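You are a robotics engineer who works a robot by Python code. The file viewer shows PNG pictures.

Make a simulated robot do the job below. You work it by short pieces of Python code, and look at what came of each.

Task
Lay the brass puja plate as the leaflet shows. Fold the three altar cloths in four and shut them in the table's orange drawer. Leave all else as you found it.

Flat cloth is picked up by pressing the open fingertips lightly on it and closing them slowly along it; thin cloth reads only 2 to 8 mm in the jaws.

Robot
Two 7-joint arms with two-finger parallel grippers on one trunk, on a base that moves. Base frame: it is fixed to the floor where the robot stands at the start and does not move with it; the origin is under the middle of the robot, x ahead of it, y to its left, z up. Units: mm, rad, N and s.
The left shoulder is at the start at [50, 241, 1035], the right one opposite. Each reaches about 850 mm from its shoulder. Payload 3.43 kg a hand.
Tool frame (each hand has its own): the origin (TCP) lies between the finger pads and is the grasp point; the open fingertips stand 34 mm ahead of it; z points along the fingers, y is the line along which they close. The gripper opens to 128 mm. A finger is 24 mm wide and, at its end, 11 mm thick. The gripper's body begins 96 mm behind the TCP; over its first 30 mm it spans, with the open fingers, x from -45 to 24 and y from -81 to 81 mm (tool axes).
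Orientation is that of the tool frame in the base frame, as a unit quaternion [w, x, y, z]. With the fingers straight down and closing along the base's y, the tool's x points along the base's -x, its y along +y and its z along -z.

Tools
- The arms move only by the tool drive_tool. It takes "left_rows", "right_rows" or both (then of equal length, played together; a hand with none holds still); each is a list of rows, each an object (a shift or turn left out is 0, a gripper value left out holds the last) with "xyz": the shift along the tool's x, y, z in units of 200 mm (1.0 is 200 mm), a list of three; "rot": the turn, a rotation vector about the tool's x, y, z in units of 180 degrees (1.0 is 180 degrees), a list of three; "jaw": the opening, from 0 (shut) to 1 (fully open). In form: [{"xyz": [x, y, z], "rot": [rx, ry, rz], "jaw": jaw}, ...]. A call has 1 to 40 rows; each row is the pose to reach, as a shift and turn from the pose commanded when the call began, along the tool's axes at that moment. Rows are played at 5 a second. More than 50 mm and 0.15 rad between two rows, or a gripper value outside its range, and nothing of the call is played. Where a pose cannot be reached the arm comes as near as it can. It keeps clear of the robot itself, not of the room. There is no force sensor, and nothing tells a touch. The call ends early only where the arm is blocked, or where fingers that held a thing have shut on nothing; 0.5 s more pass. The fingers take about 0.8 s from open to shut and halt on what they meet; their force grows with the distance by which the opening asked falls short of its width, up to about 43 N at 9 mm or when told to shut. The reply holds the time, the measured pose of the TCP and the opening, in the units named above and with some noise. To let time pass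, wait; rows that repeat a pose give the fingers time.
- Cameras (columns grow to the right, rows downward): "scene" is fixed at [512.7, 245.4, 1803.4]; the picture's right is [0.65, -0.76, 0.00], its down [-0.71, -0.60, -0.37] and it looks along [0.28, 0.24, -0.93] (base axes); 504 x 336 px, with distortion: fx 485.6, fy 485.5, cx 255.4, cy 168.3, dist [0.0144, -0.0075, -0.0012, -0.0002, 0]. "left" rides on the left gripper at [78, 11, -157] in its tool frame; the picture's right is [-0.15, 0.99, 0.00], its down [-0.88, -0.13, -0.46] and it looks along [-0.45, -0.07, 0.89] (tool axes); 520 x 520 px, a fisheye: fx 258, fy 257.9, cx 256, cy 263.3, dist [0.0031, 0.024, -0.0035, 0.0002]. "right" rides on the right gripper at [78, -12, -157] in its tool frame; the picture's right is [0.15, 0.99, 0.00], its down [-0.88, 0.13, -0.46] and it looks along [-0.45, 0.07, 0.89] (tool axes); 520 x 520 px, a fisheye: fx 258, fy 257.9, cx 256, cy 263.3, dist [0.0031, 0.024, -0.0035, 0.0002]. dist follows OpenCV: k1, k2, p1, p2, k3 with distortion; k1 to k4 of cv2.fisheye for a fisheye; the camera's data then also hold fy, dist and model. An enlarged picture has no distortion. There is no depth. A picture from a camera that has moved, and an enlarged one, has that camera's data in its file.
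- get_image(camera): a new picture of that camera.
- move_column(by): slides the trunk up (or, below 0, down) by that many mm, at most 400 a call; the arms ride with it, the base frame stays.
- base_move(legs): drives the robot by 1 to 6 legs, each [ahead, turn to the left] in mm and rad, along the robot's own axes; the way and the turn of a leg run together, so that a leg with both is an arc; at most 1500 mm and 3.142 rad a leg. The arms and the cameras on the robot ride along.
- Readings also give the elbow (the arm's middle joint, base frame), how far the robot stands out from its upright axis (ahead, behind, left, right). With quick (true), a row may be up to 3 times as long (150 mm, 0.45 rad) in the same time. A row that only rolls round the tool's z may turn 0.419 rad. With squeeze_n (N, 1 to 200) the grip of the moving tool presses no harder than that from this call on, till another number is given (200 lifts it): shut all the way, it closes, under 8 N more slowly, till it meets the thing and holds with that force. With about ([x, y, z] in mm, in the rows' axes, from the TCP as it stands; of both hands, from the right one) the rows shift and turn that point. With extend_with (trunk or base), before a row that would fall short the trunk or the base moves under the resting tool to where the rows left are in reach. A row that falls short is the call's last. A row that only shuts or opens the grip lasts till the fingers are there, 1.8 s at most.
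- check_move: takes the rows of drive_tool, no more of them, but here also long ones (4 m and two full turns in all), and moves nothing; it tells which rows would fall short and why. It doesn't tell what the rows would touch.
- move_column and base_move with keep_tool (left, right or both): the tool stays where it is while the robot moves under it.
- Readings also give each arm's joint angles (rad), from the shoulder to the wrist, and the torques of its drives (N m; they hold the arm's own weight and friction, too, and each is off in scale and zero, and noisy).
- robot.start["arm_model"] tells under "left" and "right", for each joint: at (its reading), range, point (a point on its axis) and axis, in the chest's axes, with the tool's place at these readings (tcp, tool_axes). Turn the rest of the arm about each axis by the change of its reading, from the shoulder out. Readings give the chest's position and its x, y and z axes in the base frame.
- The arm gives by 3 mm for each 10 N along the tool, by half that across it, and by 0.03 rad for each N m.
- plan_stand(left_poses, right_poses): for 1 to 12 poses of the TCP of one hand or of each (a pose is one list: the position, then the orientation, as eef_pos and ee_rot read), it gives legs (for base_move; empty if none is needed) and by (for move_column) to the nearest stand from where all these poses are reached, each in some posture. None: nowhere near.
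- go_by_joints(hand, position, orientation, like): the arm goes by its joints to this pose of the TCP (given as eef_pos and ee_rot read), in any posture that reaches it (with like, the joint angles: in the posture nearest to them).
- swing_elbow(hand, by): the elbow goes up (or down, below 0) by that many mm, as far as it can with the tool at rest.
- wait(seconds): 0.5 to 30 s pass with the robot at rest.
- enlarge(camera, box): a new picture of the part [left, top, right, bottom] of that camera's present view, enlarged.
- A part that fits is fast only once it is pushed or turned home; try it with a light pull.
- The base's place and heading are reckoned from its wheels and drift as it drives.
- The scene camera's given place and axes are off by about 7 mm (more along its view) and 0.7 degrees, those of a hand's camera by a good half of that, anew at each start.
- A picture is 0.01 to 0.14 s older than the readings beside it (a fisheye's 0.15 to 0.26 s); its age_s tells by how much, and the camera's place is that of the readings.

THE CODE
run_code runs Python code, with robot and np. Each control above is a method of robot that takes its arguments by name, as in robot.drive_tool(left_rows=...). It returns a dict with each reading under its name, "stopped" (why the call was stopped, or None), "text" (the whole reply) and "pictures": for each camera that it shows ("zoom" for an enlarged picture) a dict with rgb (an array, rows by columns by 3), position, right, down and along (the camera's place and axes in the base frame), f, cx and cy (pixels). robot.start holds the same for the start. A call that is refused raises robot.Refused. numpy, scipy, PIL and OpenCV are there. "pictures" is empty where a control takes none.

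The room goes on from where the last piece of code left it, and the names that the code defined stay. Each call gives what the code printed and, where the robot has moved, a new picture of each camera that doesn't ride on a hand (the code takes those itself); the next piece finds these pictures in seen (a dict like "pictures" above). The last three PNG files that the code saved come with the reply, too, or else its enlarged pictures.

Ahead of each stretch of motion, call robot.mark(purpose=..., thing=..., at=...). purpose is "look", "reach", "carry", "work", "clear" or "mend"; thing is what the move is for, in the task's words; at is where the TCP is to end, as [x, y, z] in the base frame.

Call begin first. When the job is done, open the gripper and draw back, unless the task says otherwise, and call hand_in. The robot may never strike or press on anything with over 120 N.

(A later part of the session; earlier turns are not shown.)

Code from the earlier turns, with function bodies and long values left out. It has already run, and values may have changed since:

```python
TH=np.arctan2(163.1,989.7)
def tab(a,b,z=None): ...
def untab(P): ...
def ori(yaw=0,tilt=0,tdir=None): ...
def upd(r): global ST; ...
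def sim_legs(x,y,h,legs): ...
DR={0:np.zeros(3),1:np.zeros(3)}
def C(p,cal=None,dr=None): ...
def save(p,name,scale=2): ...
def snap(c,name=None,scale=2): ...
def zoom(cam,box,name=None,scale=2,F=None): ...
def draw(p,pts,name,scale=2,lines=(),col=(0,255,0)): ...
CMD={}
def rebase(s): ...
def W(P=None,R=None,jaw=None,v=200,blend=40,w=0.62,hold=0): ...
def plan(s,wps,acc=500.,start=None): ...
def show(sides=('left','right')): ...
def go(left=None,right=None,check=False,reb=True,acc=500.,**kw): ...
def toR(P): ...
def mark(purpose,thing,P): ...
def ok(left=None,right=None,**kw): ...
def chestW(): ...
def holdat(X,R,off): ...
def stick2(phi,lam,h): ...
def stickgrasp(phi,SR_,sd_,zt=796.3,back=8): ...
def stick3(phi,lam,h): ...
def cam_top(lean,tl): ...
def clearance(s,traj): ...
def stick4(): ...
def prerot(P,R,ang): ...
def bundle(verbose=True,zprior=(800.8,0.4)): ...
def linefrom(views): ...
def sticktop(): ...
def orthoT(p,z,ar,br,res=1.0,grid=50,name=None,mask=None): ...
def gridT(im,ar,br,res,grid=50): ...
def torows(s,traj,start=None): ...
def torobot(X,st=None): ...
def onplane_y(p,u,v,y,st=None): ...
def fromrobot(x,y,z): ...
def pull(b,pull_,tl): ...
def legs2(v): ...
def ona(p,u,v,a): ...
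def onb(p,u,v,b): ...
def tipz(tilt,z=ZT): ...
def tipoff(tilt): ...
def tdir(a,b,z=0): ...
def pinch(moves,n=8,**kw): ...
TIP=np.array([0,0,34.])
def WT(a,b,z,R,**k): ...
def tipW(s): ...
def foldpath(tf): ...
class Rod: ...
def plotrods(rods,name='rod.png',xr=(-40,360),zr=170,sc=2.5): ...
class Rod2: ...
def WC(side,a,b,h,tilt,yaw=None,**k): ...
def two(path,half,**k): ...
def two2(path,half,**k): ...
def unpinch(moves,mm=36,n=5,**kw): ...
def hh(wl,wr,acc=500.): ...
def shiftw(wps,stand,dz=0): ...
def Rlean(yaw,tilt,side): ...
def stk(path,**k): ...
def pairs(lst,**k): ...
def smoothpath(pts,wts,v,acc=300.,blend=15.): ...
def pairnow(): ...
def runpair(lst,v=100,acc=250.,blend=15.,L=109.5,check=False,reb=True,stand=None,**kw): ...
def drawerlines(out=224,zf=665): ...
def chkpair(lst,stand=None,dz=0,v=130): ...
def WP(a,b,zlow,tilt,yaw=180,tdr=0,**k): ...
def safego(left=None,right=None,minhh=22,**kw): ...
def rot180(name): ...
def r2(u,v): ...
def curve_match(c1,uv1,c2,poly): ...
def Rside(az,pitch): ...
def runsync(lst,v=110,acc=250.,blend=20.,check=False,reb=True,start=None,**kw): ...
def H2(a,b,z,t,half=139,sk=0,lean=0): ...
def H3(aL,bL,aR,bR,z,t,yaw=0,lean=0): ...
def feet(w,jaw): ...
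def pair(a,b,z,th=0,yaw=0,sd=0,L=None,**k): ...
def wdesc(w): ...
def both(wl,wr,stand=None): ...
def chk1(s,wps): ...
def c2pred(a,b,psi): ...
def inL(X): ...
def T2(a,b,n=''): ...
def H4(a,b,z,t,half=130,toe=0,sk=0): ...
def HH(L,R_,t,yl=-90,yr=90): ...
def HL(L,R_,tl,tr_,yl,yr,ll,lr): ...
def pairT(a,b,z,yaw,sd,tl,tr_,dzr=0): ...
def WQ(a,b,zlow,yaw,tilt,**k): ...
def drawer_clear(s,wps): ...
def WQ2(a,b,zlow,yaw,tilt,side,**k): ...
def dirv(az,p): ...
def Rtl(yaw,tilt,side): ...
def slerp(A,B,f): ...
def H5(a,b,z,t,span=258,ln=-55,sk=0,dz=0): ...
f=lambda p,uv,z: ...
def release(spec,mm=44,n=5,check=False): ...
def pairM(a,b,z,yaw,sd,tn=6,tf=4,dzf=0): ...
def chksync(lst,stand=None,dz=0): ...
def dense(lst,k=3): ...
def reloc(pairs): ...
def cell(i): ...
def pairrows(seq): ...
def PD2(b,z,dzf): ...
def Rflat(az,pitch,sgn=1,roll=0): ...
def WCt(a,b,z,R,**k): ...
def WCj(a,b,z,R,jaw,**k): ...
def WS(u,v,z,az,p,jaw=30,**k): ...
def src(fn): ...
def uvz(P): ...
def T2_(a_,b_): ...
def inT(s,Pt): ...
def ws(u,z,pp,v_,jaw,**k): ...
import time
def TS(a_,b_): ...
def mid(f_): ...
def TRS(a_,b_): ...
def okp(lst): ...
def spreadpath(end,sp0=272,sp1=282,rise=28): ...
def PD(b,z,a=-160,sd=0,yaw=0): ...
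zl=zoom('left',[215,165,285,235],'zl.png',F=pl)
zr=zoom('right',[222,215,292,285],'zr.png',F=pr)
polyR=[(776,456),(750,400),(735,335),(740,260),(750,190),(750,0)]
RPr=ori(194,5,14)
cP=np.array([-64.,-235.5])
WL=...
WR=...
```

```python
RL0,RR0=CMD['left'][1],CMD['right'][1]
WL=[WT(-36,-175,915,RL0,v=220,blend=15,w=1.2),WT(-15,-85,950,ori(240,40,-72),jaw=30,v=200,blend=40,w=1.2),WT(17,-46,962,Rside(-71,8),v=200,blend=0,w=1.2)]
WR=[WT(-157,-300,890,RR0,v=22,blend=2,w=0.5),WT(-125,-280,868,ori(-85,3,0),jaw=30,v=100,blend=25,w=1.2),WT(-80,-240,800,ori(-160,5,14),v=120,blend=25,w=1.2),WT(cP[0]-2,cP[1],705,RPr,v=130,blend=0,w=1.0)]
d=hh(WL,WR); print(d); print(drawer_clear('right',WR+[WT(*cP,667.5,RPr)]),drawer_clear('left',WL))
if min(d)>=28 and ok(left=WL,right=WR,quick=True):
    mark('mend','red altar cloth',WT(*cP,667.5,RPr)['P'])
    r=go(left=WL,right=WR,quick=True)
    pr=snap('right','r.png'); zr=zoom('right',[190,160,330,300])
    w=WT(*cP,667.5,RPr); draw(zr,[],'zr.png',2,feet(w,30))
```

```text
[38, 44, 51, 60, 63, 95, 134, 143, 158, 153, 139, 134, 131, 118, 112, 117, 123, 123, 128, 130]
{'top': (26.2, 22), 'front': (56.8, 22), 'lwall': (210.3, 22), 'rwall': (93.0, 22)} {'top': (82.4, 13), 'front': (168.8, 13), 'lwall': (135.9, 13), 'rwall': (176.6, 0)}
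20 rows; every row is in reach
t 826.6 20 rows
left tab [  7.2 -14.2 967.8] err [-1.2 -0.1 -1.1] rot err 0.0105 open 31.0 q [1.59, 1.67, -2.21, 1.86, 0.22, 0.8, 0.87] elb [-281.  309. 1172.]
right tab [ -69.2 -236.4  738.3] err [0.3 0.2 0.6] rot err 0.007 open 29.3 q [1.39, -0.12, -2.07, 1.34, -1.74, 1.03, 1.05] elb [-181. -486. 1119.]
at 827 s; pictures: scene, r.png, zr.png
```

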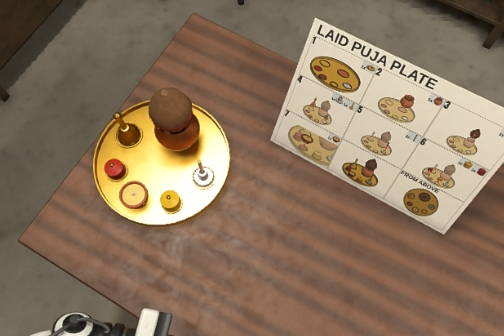

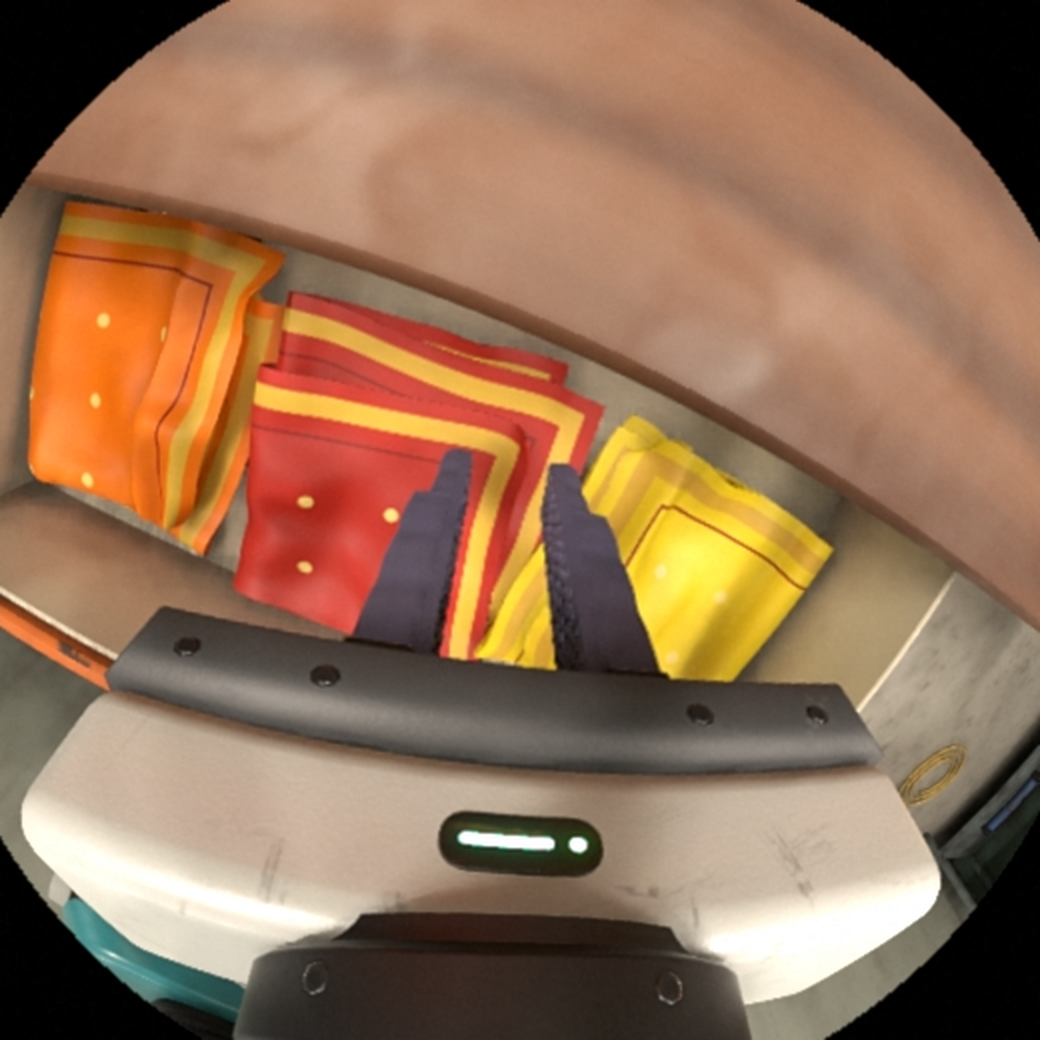

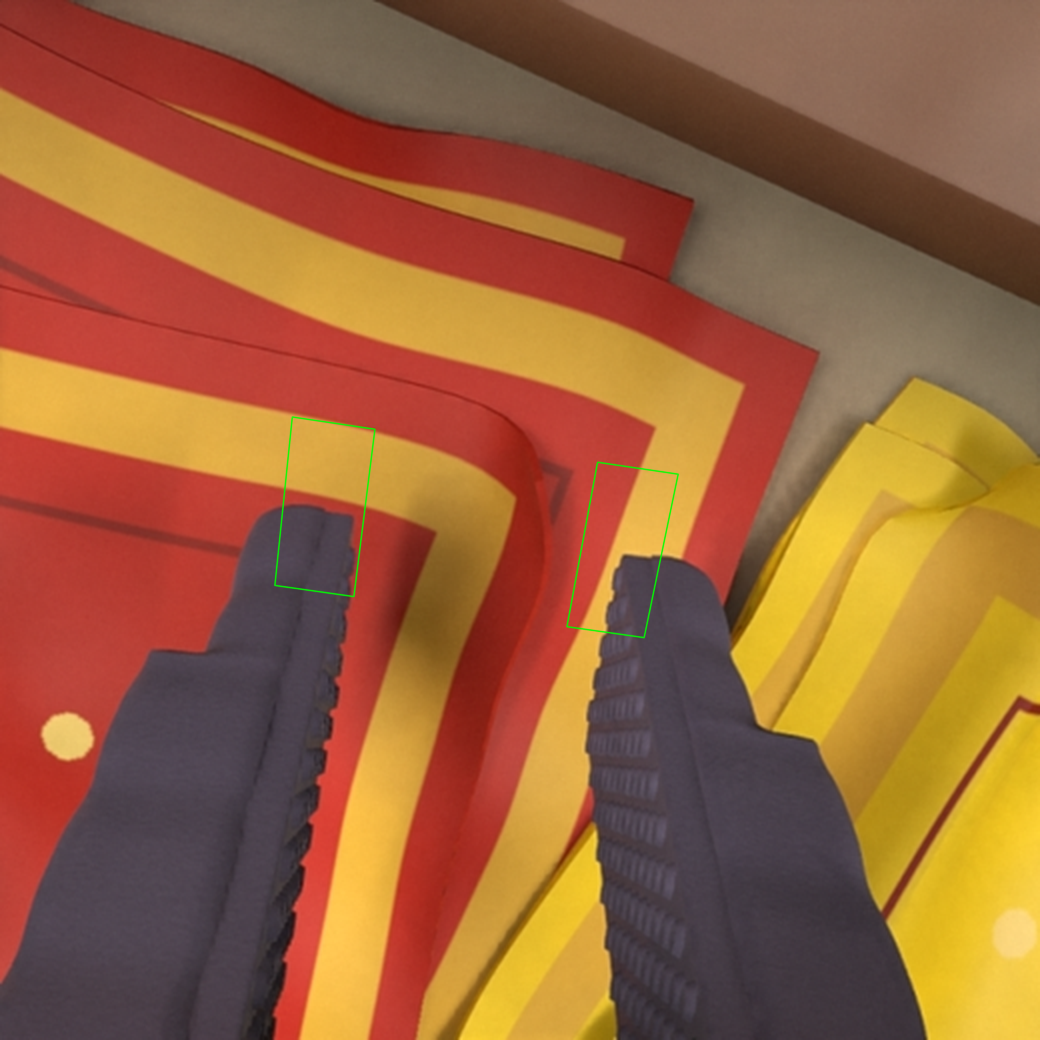

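```python
cP=np.array([-60.8,-232.8])
w=[WT(*cP,688,RPr,v=60,blend=5),WT(*cP,667.6,RPr,v=35,blend=0)]
mark('mend','red altar cloth',w[-1]['P'])
r=safego(right=w,acc=200.)
print(tipW('right'))
zr=zoom('right',[205,185,315,295],'zr0.png')
r=pinch({'right':np.zeros(3)},n=6)
zr=zoom('right',[205,185,315,295],'zr.png')
```

```text
5 rows; every row is in reach
t 828.0 5 rows
right tab [ -63.1 -233.4  702.2] err [-0.6 -0.2 -0.7] rot err 0.0047 open 29.3 q [1.3, -0.16, -2.1, 1.21, -1.76, 0.98, 0.99] elb [-187. -472. 1093.]
[ -60.24949004 -232.65528813  668.32556887]
t 835.6 7 rows
right tab [ -63.2 -233.3  702.3] err [-0.5 -0.3 -0.8] rot err 0.0047 open 1.9 q [1.3, -0.16, -2.1, 1.21, -1.76, 0.98, 0.99] elb [-187. -472. 1093.]
at 836 s; pictures: scene, zr0.png, zr.png
```

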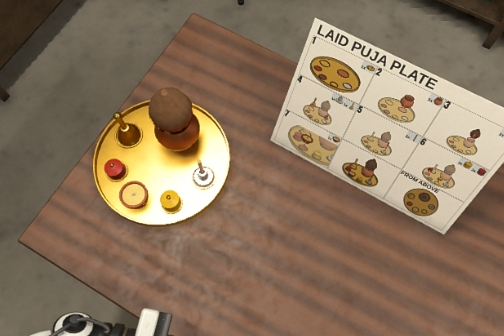

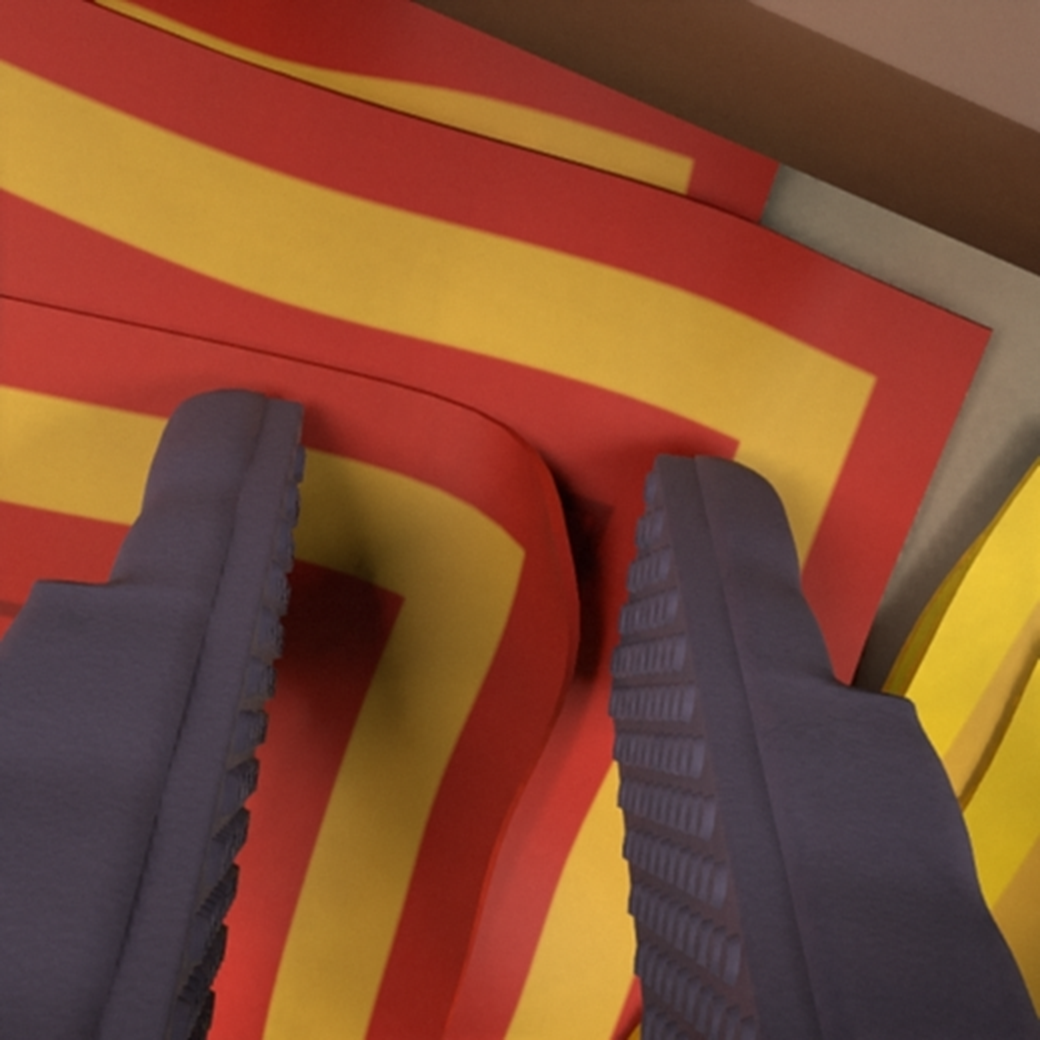

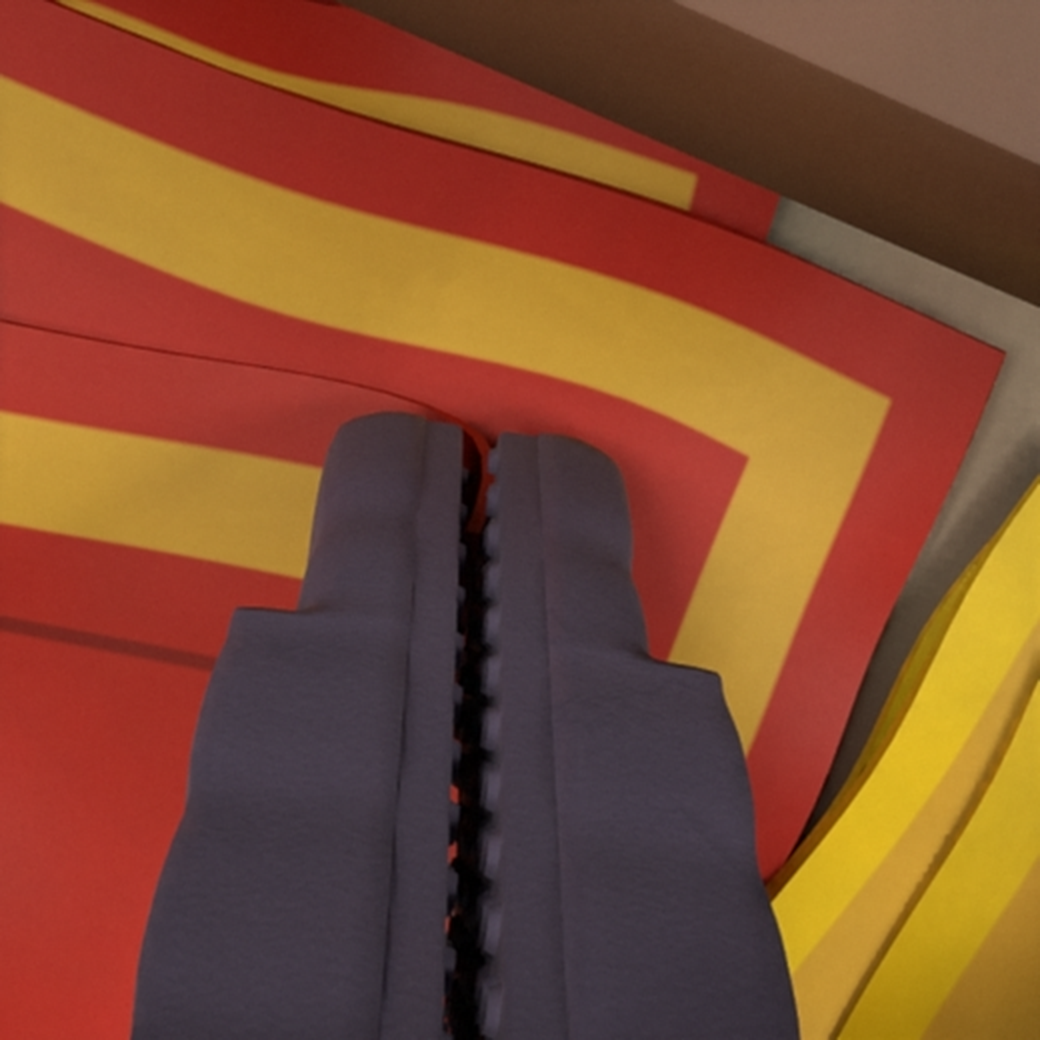

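```python
w1=[WT(-60,-222,690,RPr,v=70,blend=12),WT(-60,-168,742,RPr,v=90,blend=30),WT(-68,-175,850,ori(198,6,30),v=120,blend=50),WT(-80,-195,1060,ori(222,16,60),v=150,blend=70)]
for top in [[WT(-80,-215,1235,ori(258,28,72),v=140,blend=35),WT(-20,-370,1242,ori(290,32,80),v=110,blend=0)],[WT(-70,-230,1235,ori(258,31,72),v=140,blend=35),WT(-10,-380,1242,ori(300,32,85),v=110,blend=0)]]:
    print(chk1('right',w1+top),min(hh([W()],w1+top)),drawer_clear('right',w1+top))
```

```text
ok 62 {'top': (24.8, 0), 'front': (66.6, 0), 'lwall': (183.4, 4), 'rwall': (105.5, 0)}
ok 62 {'top': (25.0, 0), 'front': (66.8, 0), 'lwall': (183.3, 4), 'rwall': (105.8, 0)}
at 836 s; pictures: scene
```

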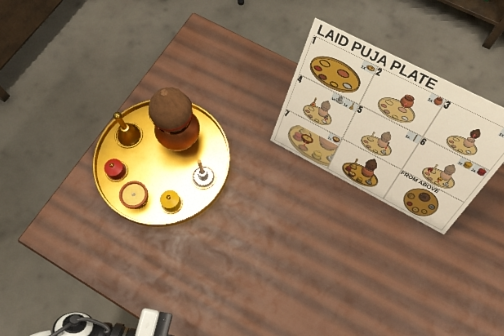

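```python
mark('mend','red altar cloth',top[-1]['P'])
wa=[WT(-60,-222,690,RPr,v=70,blend=12),WT(-60,-168,742,RPr,v=90,blend=30),WT(-68,-176,870,ori(200,7,32),v=110,blend=0)]
r=safego(right=wa,acc=300.)
pr=snap('right'); zr=zoom('right',[130,120,390,380],'zr.png',F=pr)
```

```text
12 rows; every row is in reach
t 838.6 13 rows
right tab [ -72.  -178.3  904.2] err [ 0.4  0.2 -0.5] rot err 0.0073 open 1.9 q [1.67, -0.16, -1.81, 1.48, -1.54, 1.25, 1.02] elb [-174. -475. 1208.]
at 839 s; pictures: scene, zr.png
```

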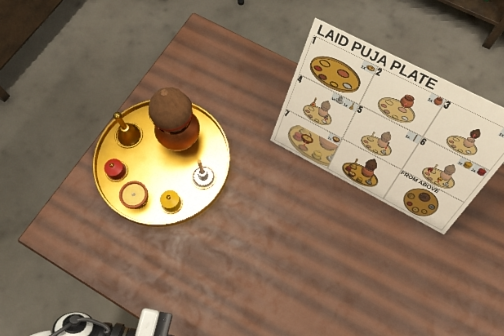

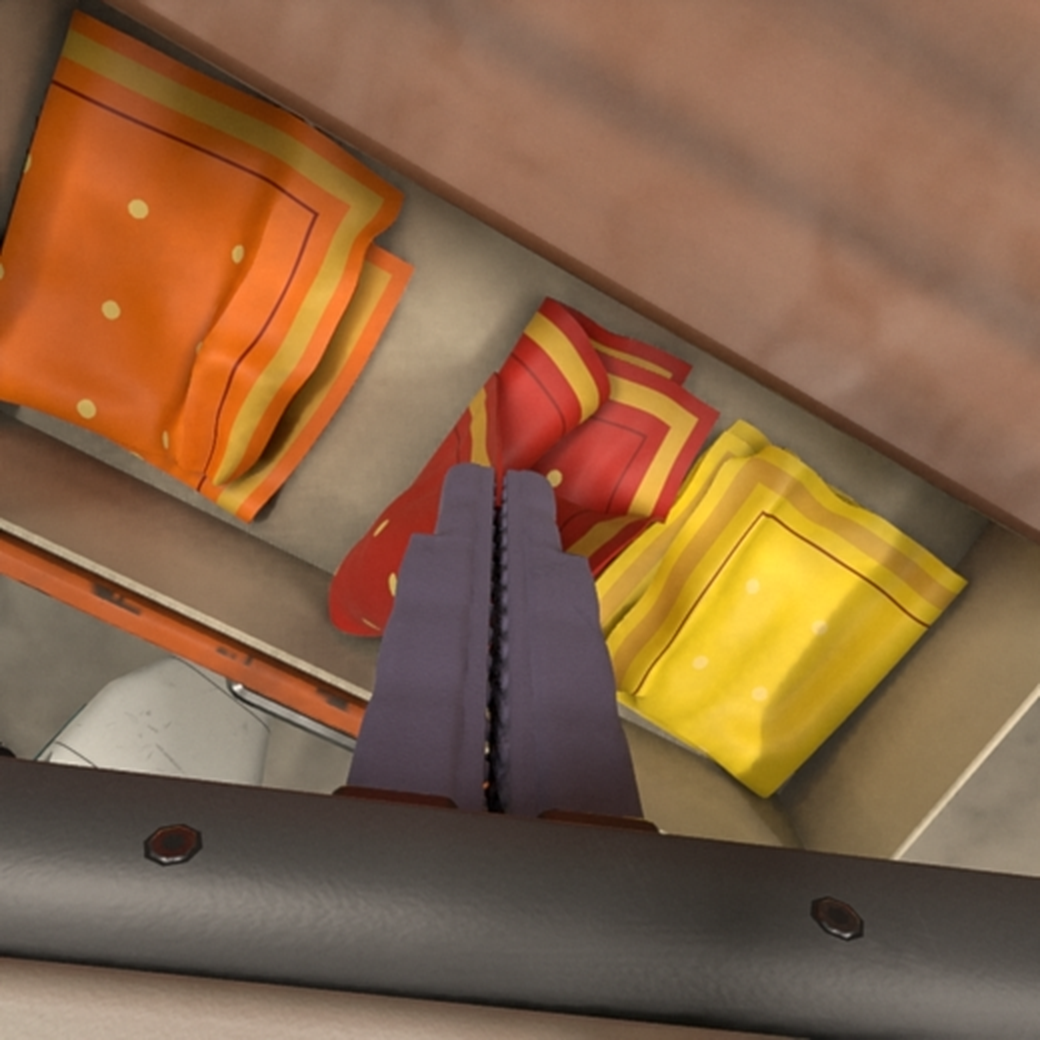

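```python
zo_a=zoom('right',[190,140,280,230],F=pr)
wb=[WT(-80,-185,1060,ori(222,16,60),v=140,blend=70),WT(-72,-225,1238,ori(258,31,72),v=140,blend=35),WT(-10,-380,1242,ori(300,32,85),v=110,blend=0)]
mark('mend','red altar cloth',wb[-1]['P'])
r=safego(right=wb,acc=300.)
pr=snap('right','r.png'); pl=snap('left','l.png'); save(zo_a,'zo.png',2)
```

```text
22 rows; every row is in reach
t 843.7 22 rows
right tab [ -11.7 -401.1 1268.6] err [-0.4  3.1  2.2] rot err 0.0081 open 1.9 q [1.88, 0.34, -1.07, 1.0, -1.13, 1.88, -1.4] elb [-236. -615. 1284.]
at 845 s; pictures: scene, r.png, l.png, zo.png
```

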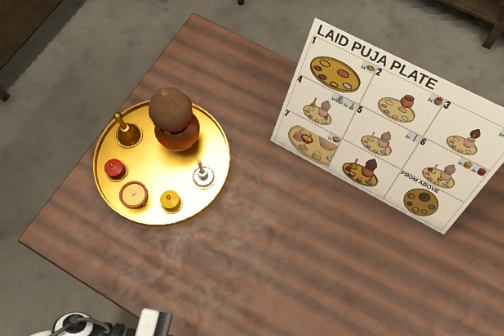

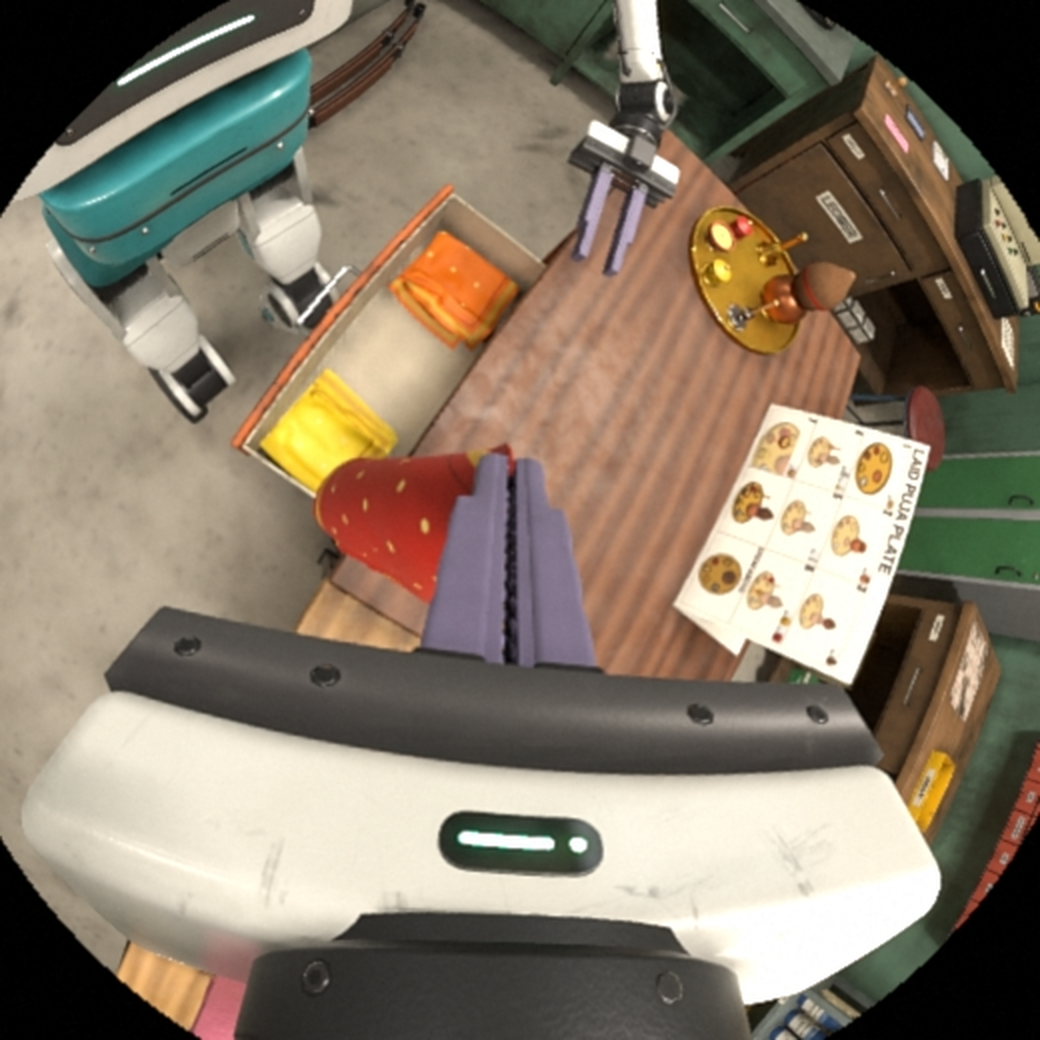

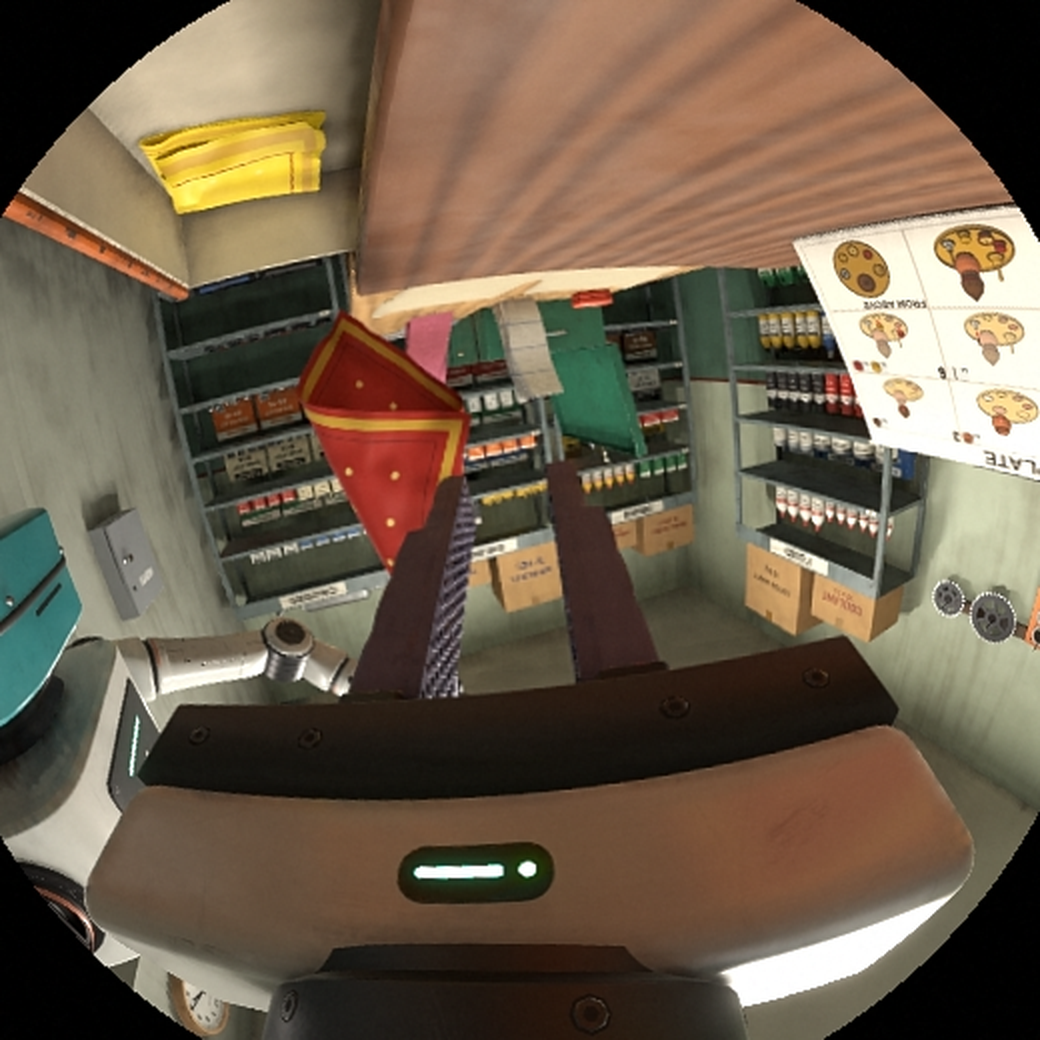

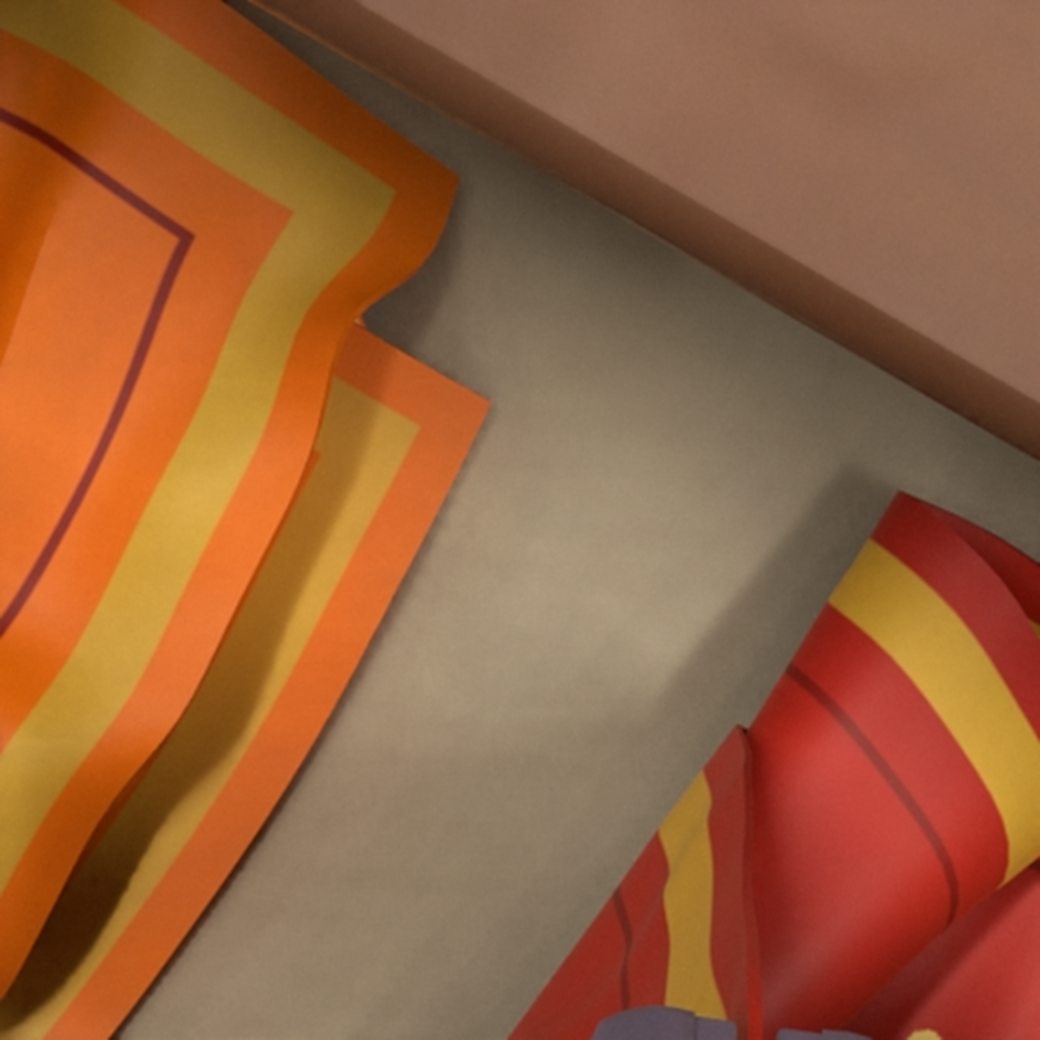

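```python
print('L4',f(zo_a,(458,177),670),f(zo_a,(458,177),682),'L1',f(zo_a,(490,400),662.5),'c3',f(zo_a,(360,320),665),'c4',f(zo_a,(318,453),665))
zy=zoom('left',[60,30,180,130],'zy.png',F=pl); zo_b=zoom('right',[188,108,268,188],'zo.png',F=pr); zl=zoom('left',[135,145,265,295],'zl.png',F=pl)
```

```text
L4 [-11.4 -98.8 670. ] [ -11.6 -100.5  682. ] L1 [ -35.9 -115.   662.5] c3 [-34.9 -93.9 665. ] c4 [-54.3 -96.1 665. ]
at 851 s; pictures: zy.png, zo.png, zl.png
```

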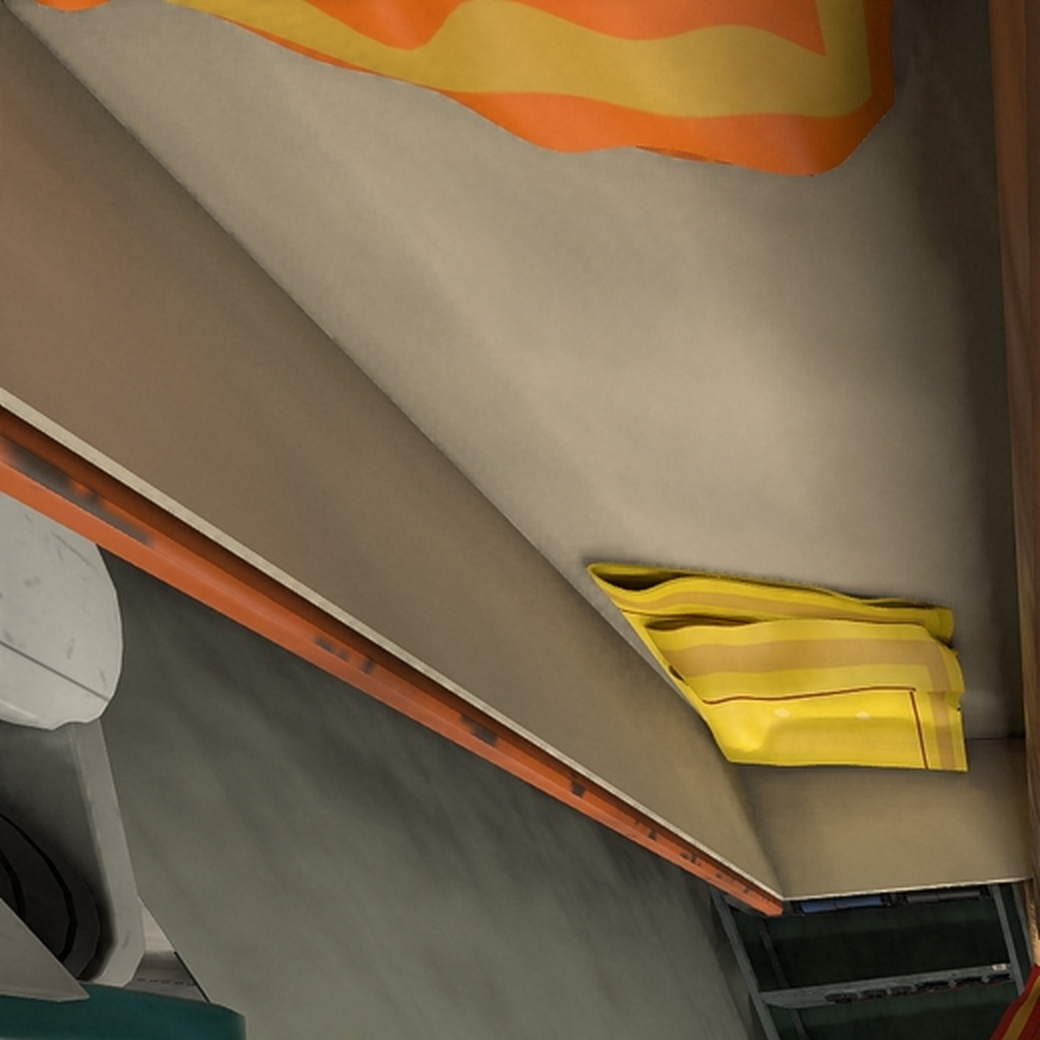

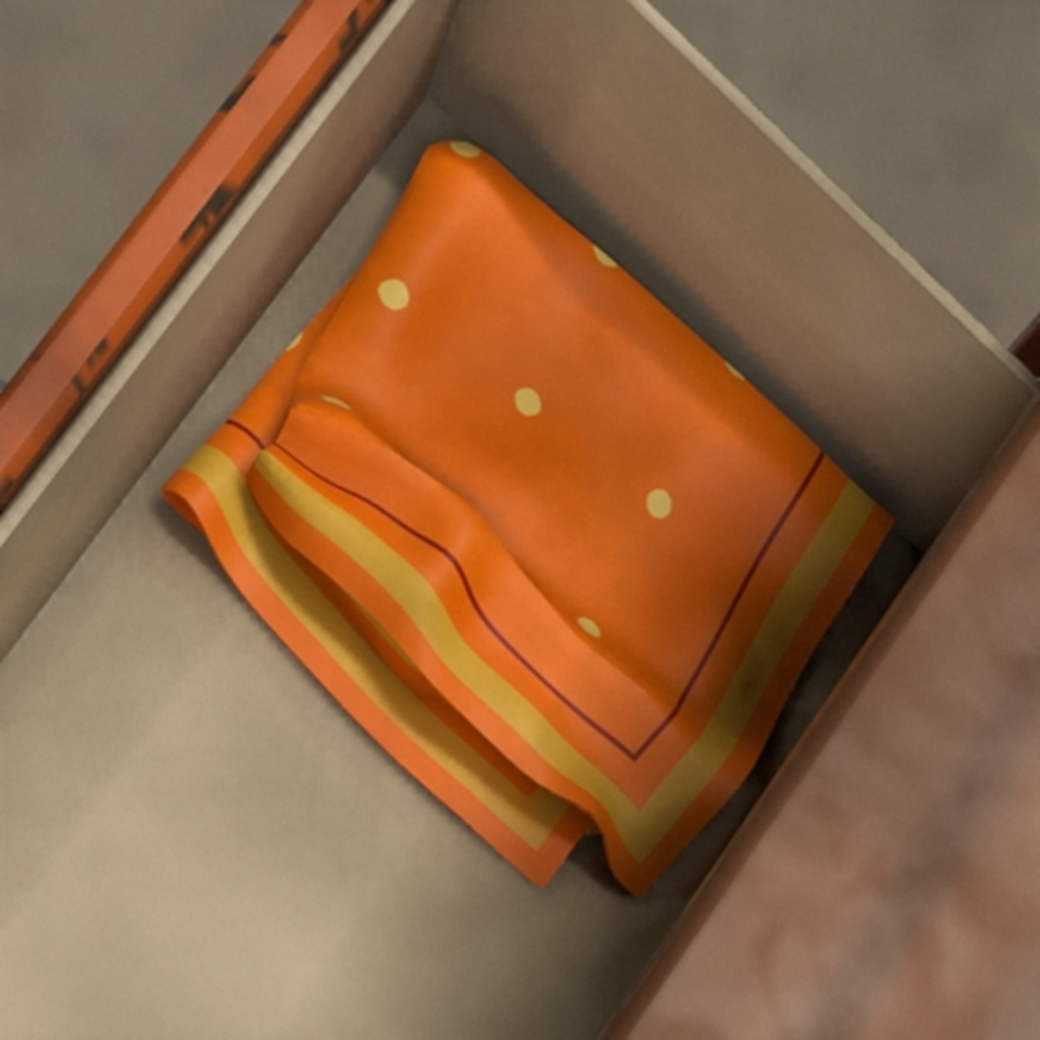

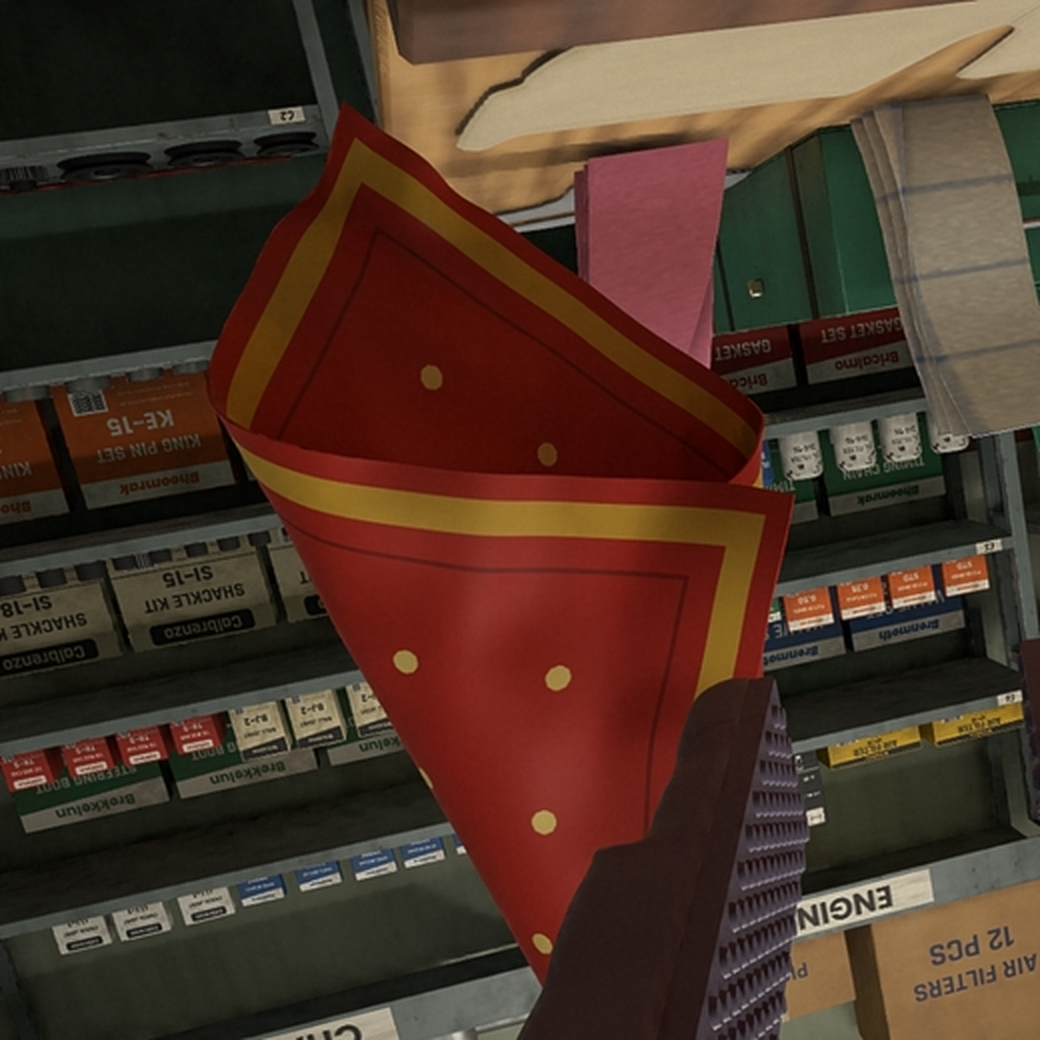

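```python
c0,h0=chestW(); ct=untab(c0); legs=[[111,0.27]]
print(ct,np.degrees(h0-TH),sim_legs(ct[0],ct[1],h0-TH,legs))
print('lowest corner ray',[f(zl,(343,102),z).tolist() for z in (815,825,835)])
mark('mend','red altar cloth',holdat(tab(124,-265,1242),ori(315,32,100),TIP))
r=upd(robot.base_move(legs=legs)); print(r['stopped'])
STAND=15; DR[15]=DR[14].copy(); rebase('left'); rebase('right'); c1,h1=chestW(); print(untab(c1),np.degrees(h1-TH)); show()
print(tipW('left'),tipW('right'))
pl=snap('left','L.png'); pr=snap('right','R.png')
```

```text
[-475.37149741 -209.488853   1183.5       ] -15.603013563294038 [-3.65750150e+02 -2.24637836e+02 -2.32395991e-03]
lowest corner ray [[-33.3, -461.4, 815.0], [-33.4, -396.0, 825.0], [-33.5, -330.5, 835.0]]
None
[-363.16162086 -222.77469525 1183.5       ] 0.661126803244398
left tab [ 45.1  99.2 968.1] err [0. 0. 0.] rot err 0.0 open 31.0 q [1.59, 1.68, -2.21, 1.86, 0.21, 0.79, 0.88] elb [-323.  326. 1171.]
right tab [ 135.1 -277.1 1269. ] err [0. 0. 0.] rot err 0.0 open 1.9 q [1.88, 0.34, -1.07, 1.01, -1.13, 1.87, -1.4] elb [ -19. -551. 1284.]
[ 64.50279995  71.71935633 963.1280669 ] [ 131.61478817 -259.2117599  1240.32164206]
at 854 s; pictures: scene, L.png, R.png
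```

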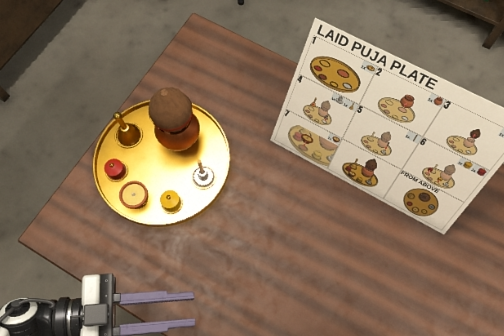

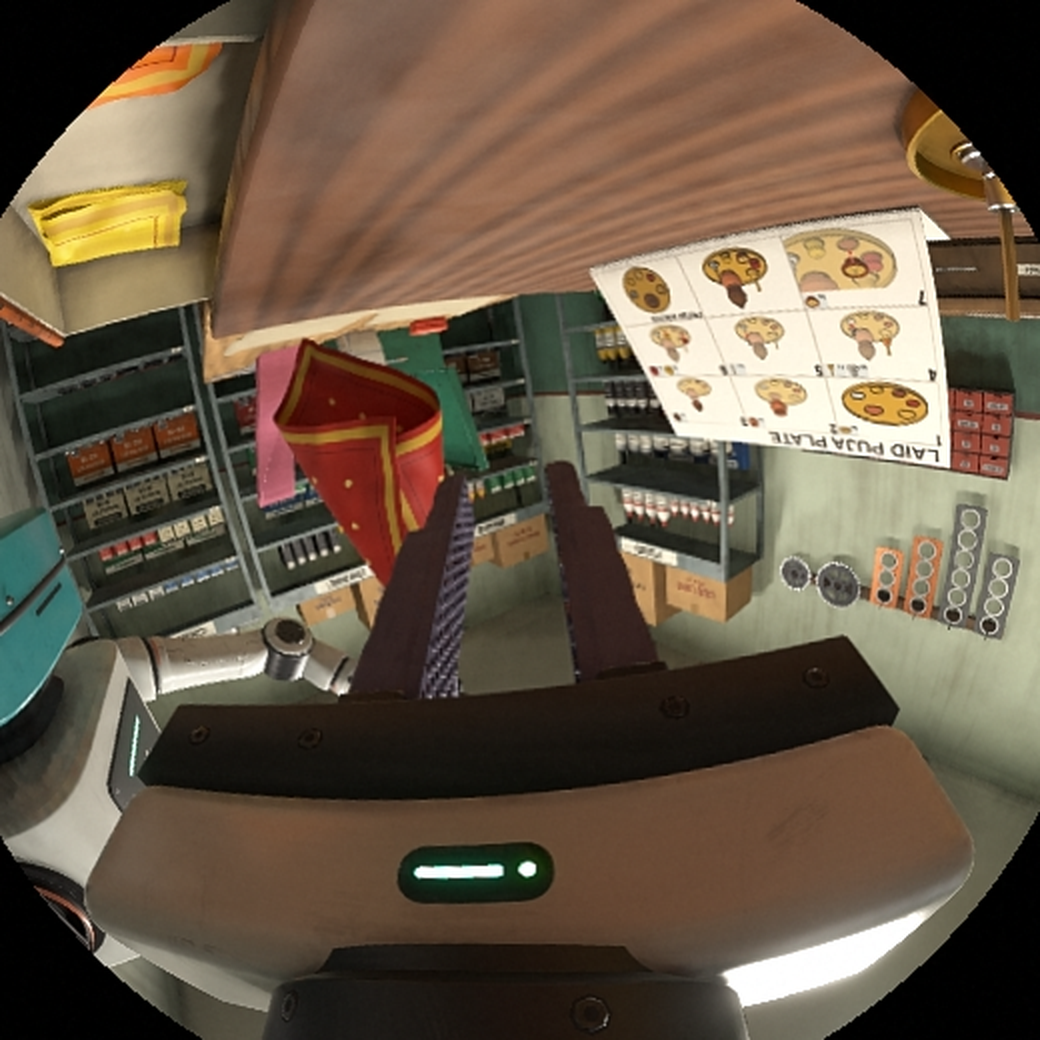

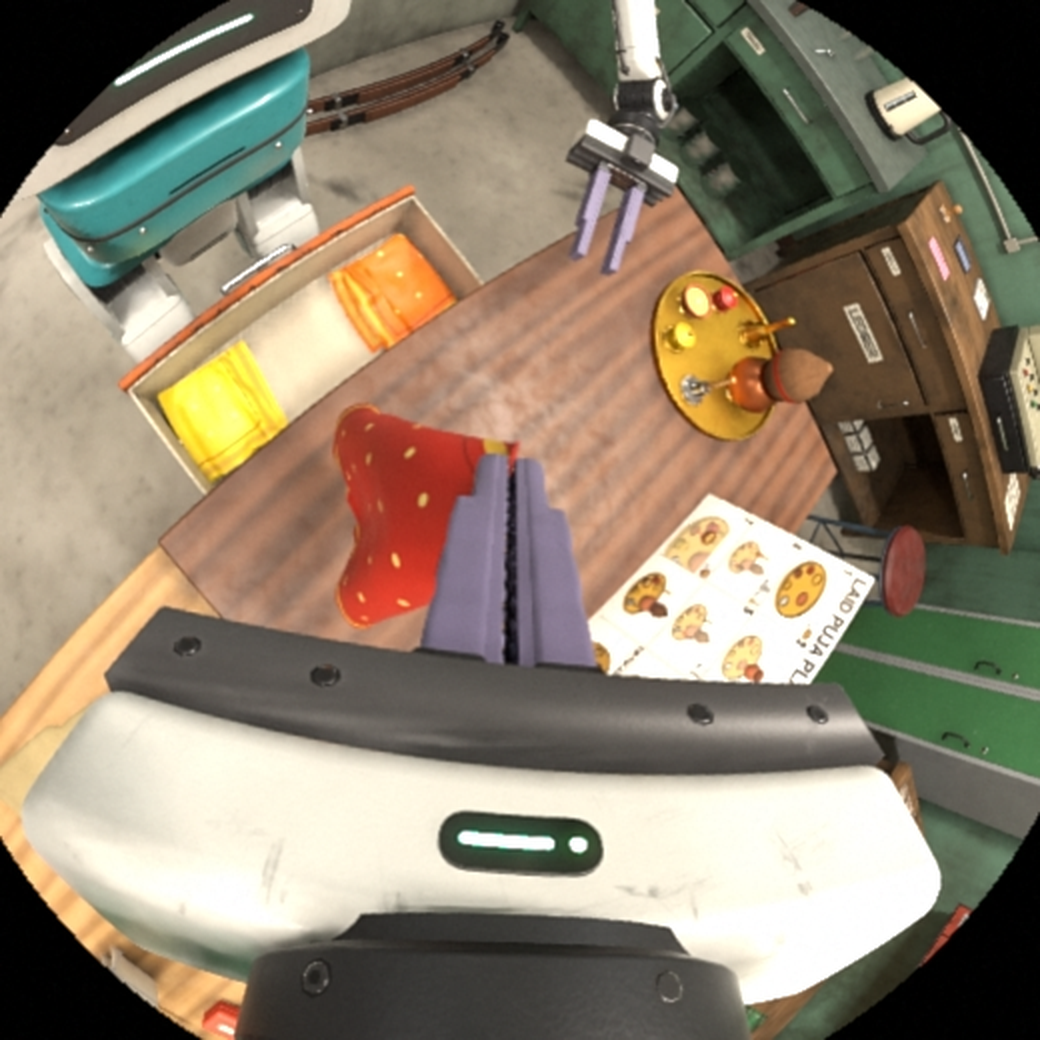

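```python
z1=zoom('right',[40,175,150,285],'z1.png',F=pr); z2=zoom('right',[160,85,260,185],'z2.png',F=pr)
time.sleep(2)
zl=zoom('left',[125,155,245,275],'zl.png')
```

```text
at 862 s; pictures: z1.png, z2.png, zl.png
```

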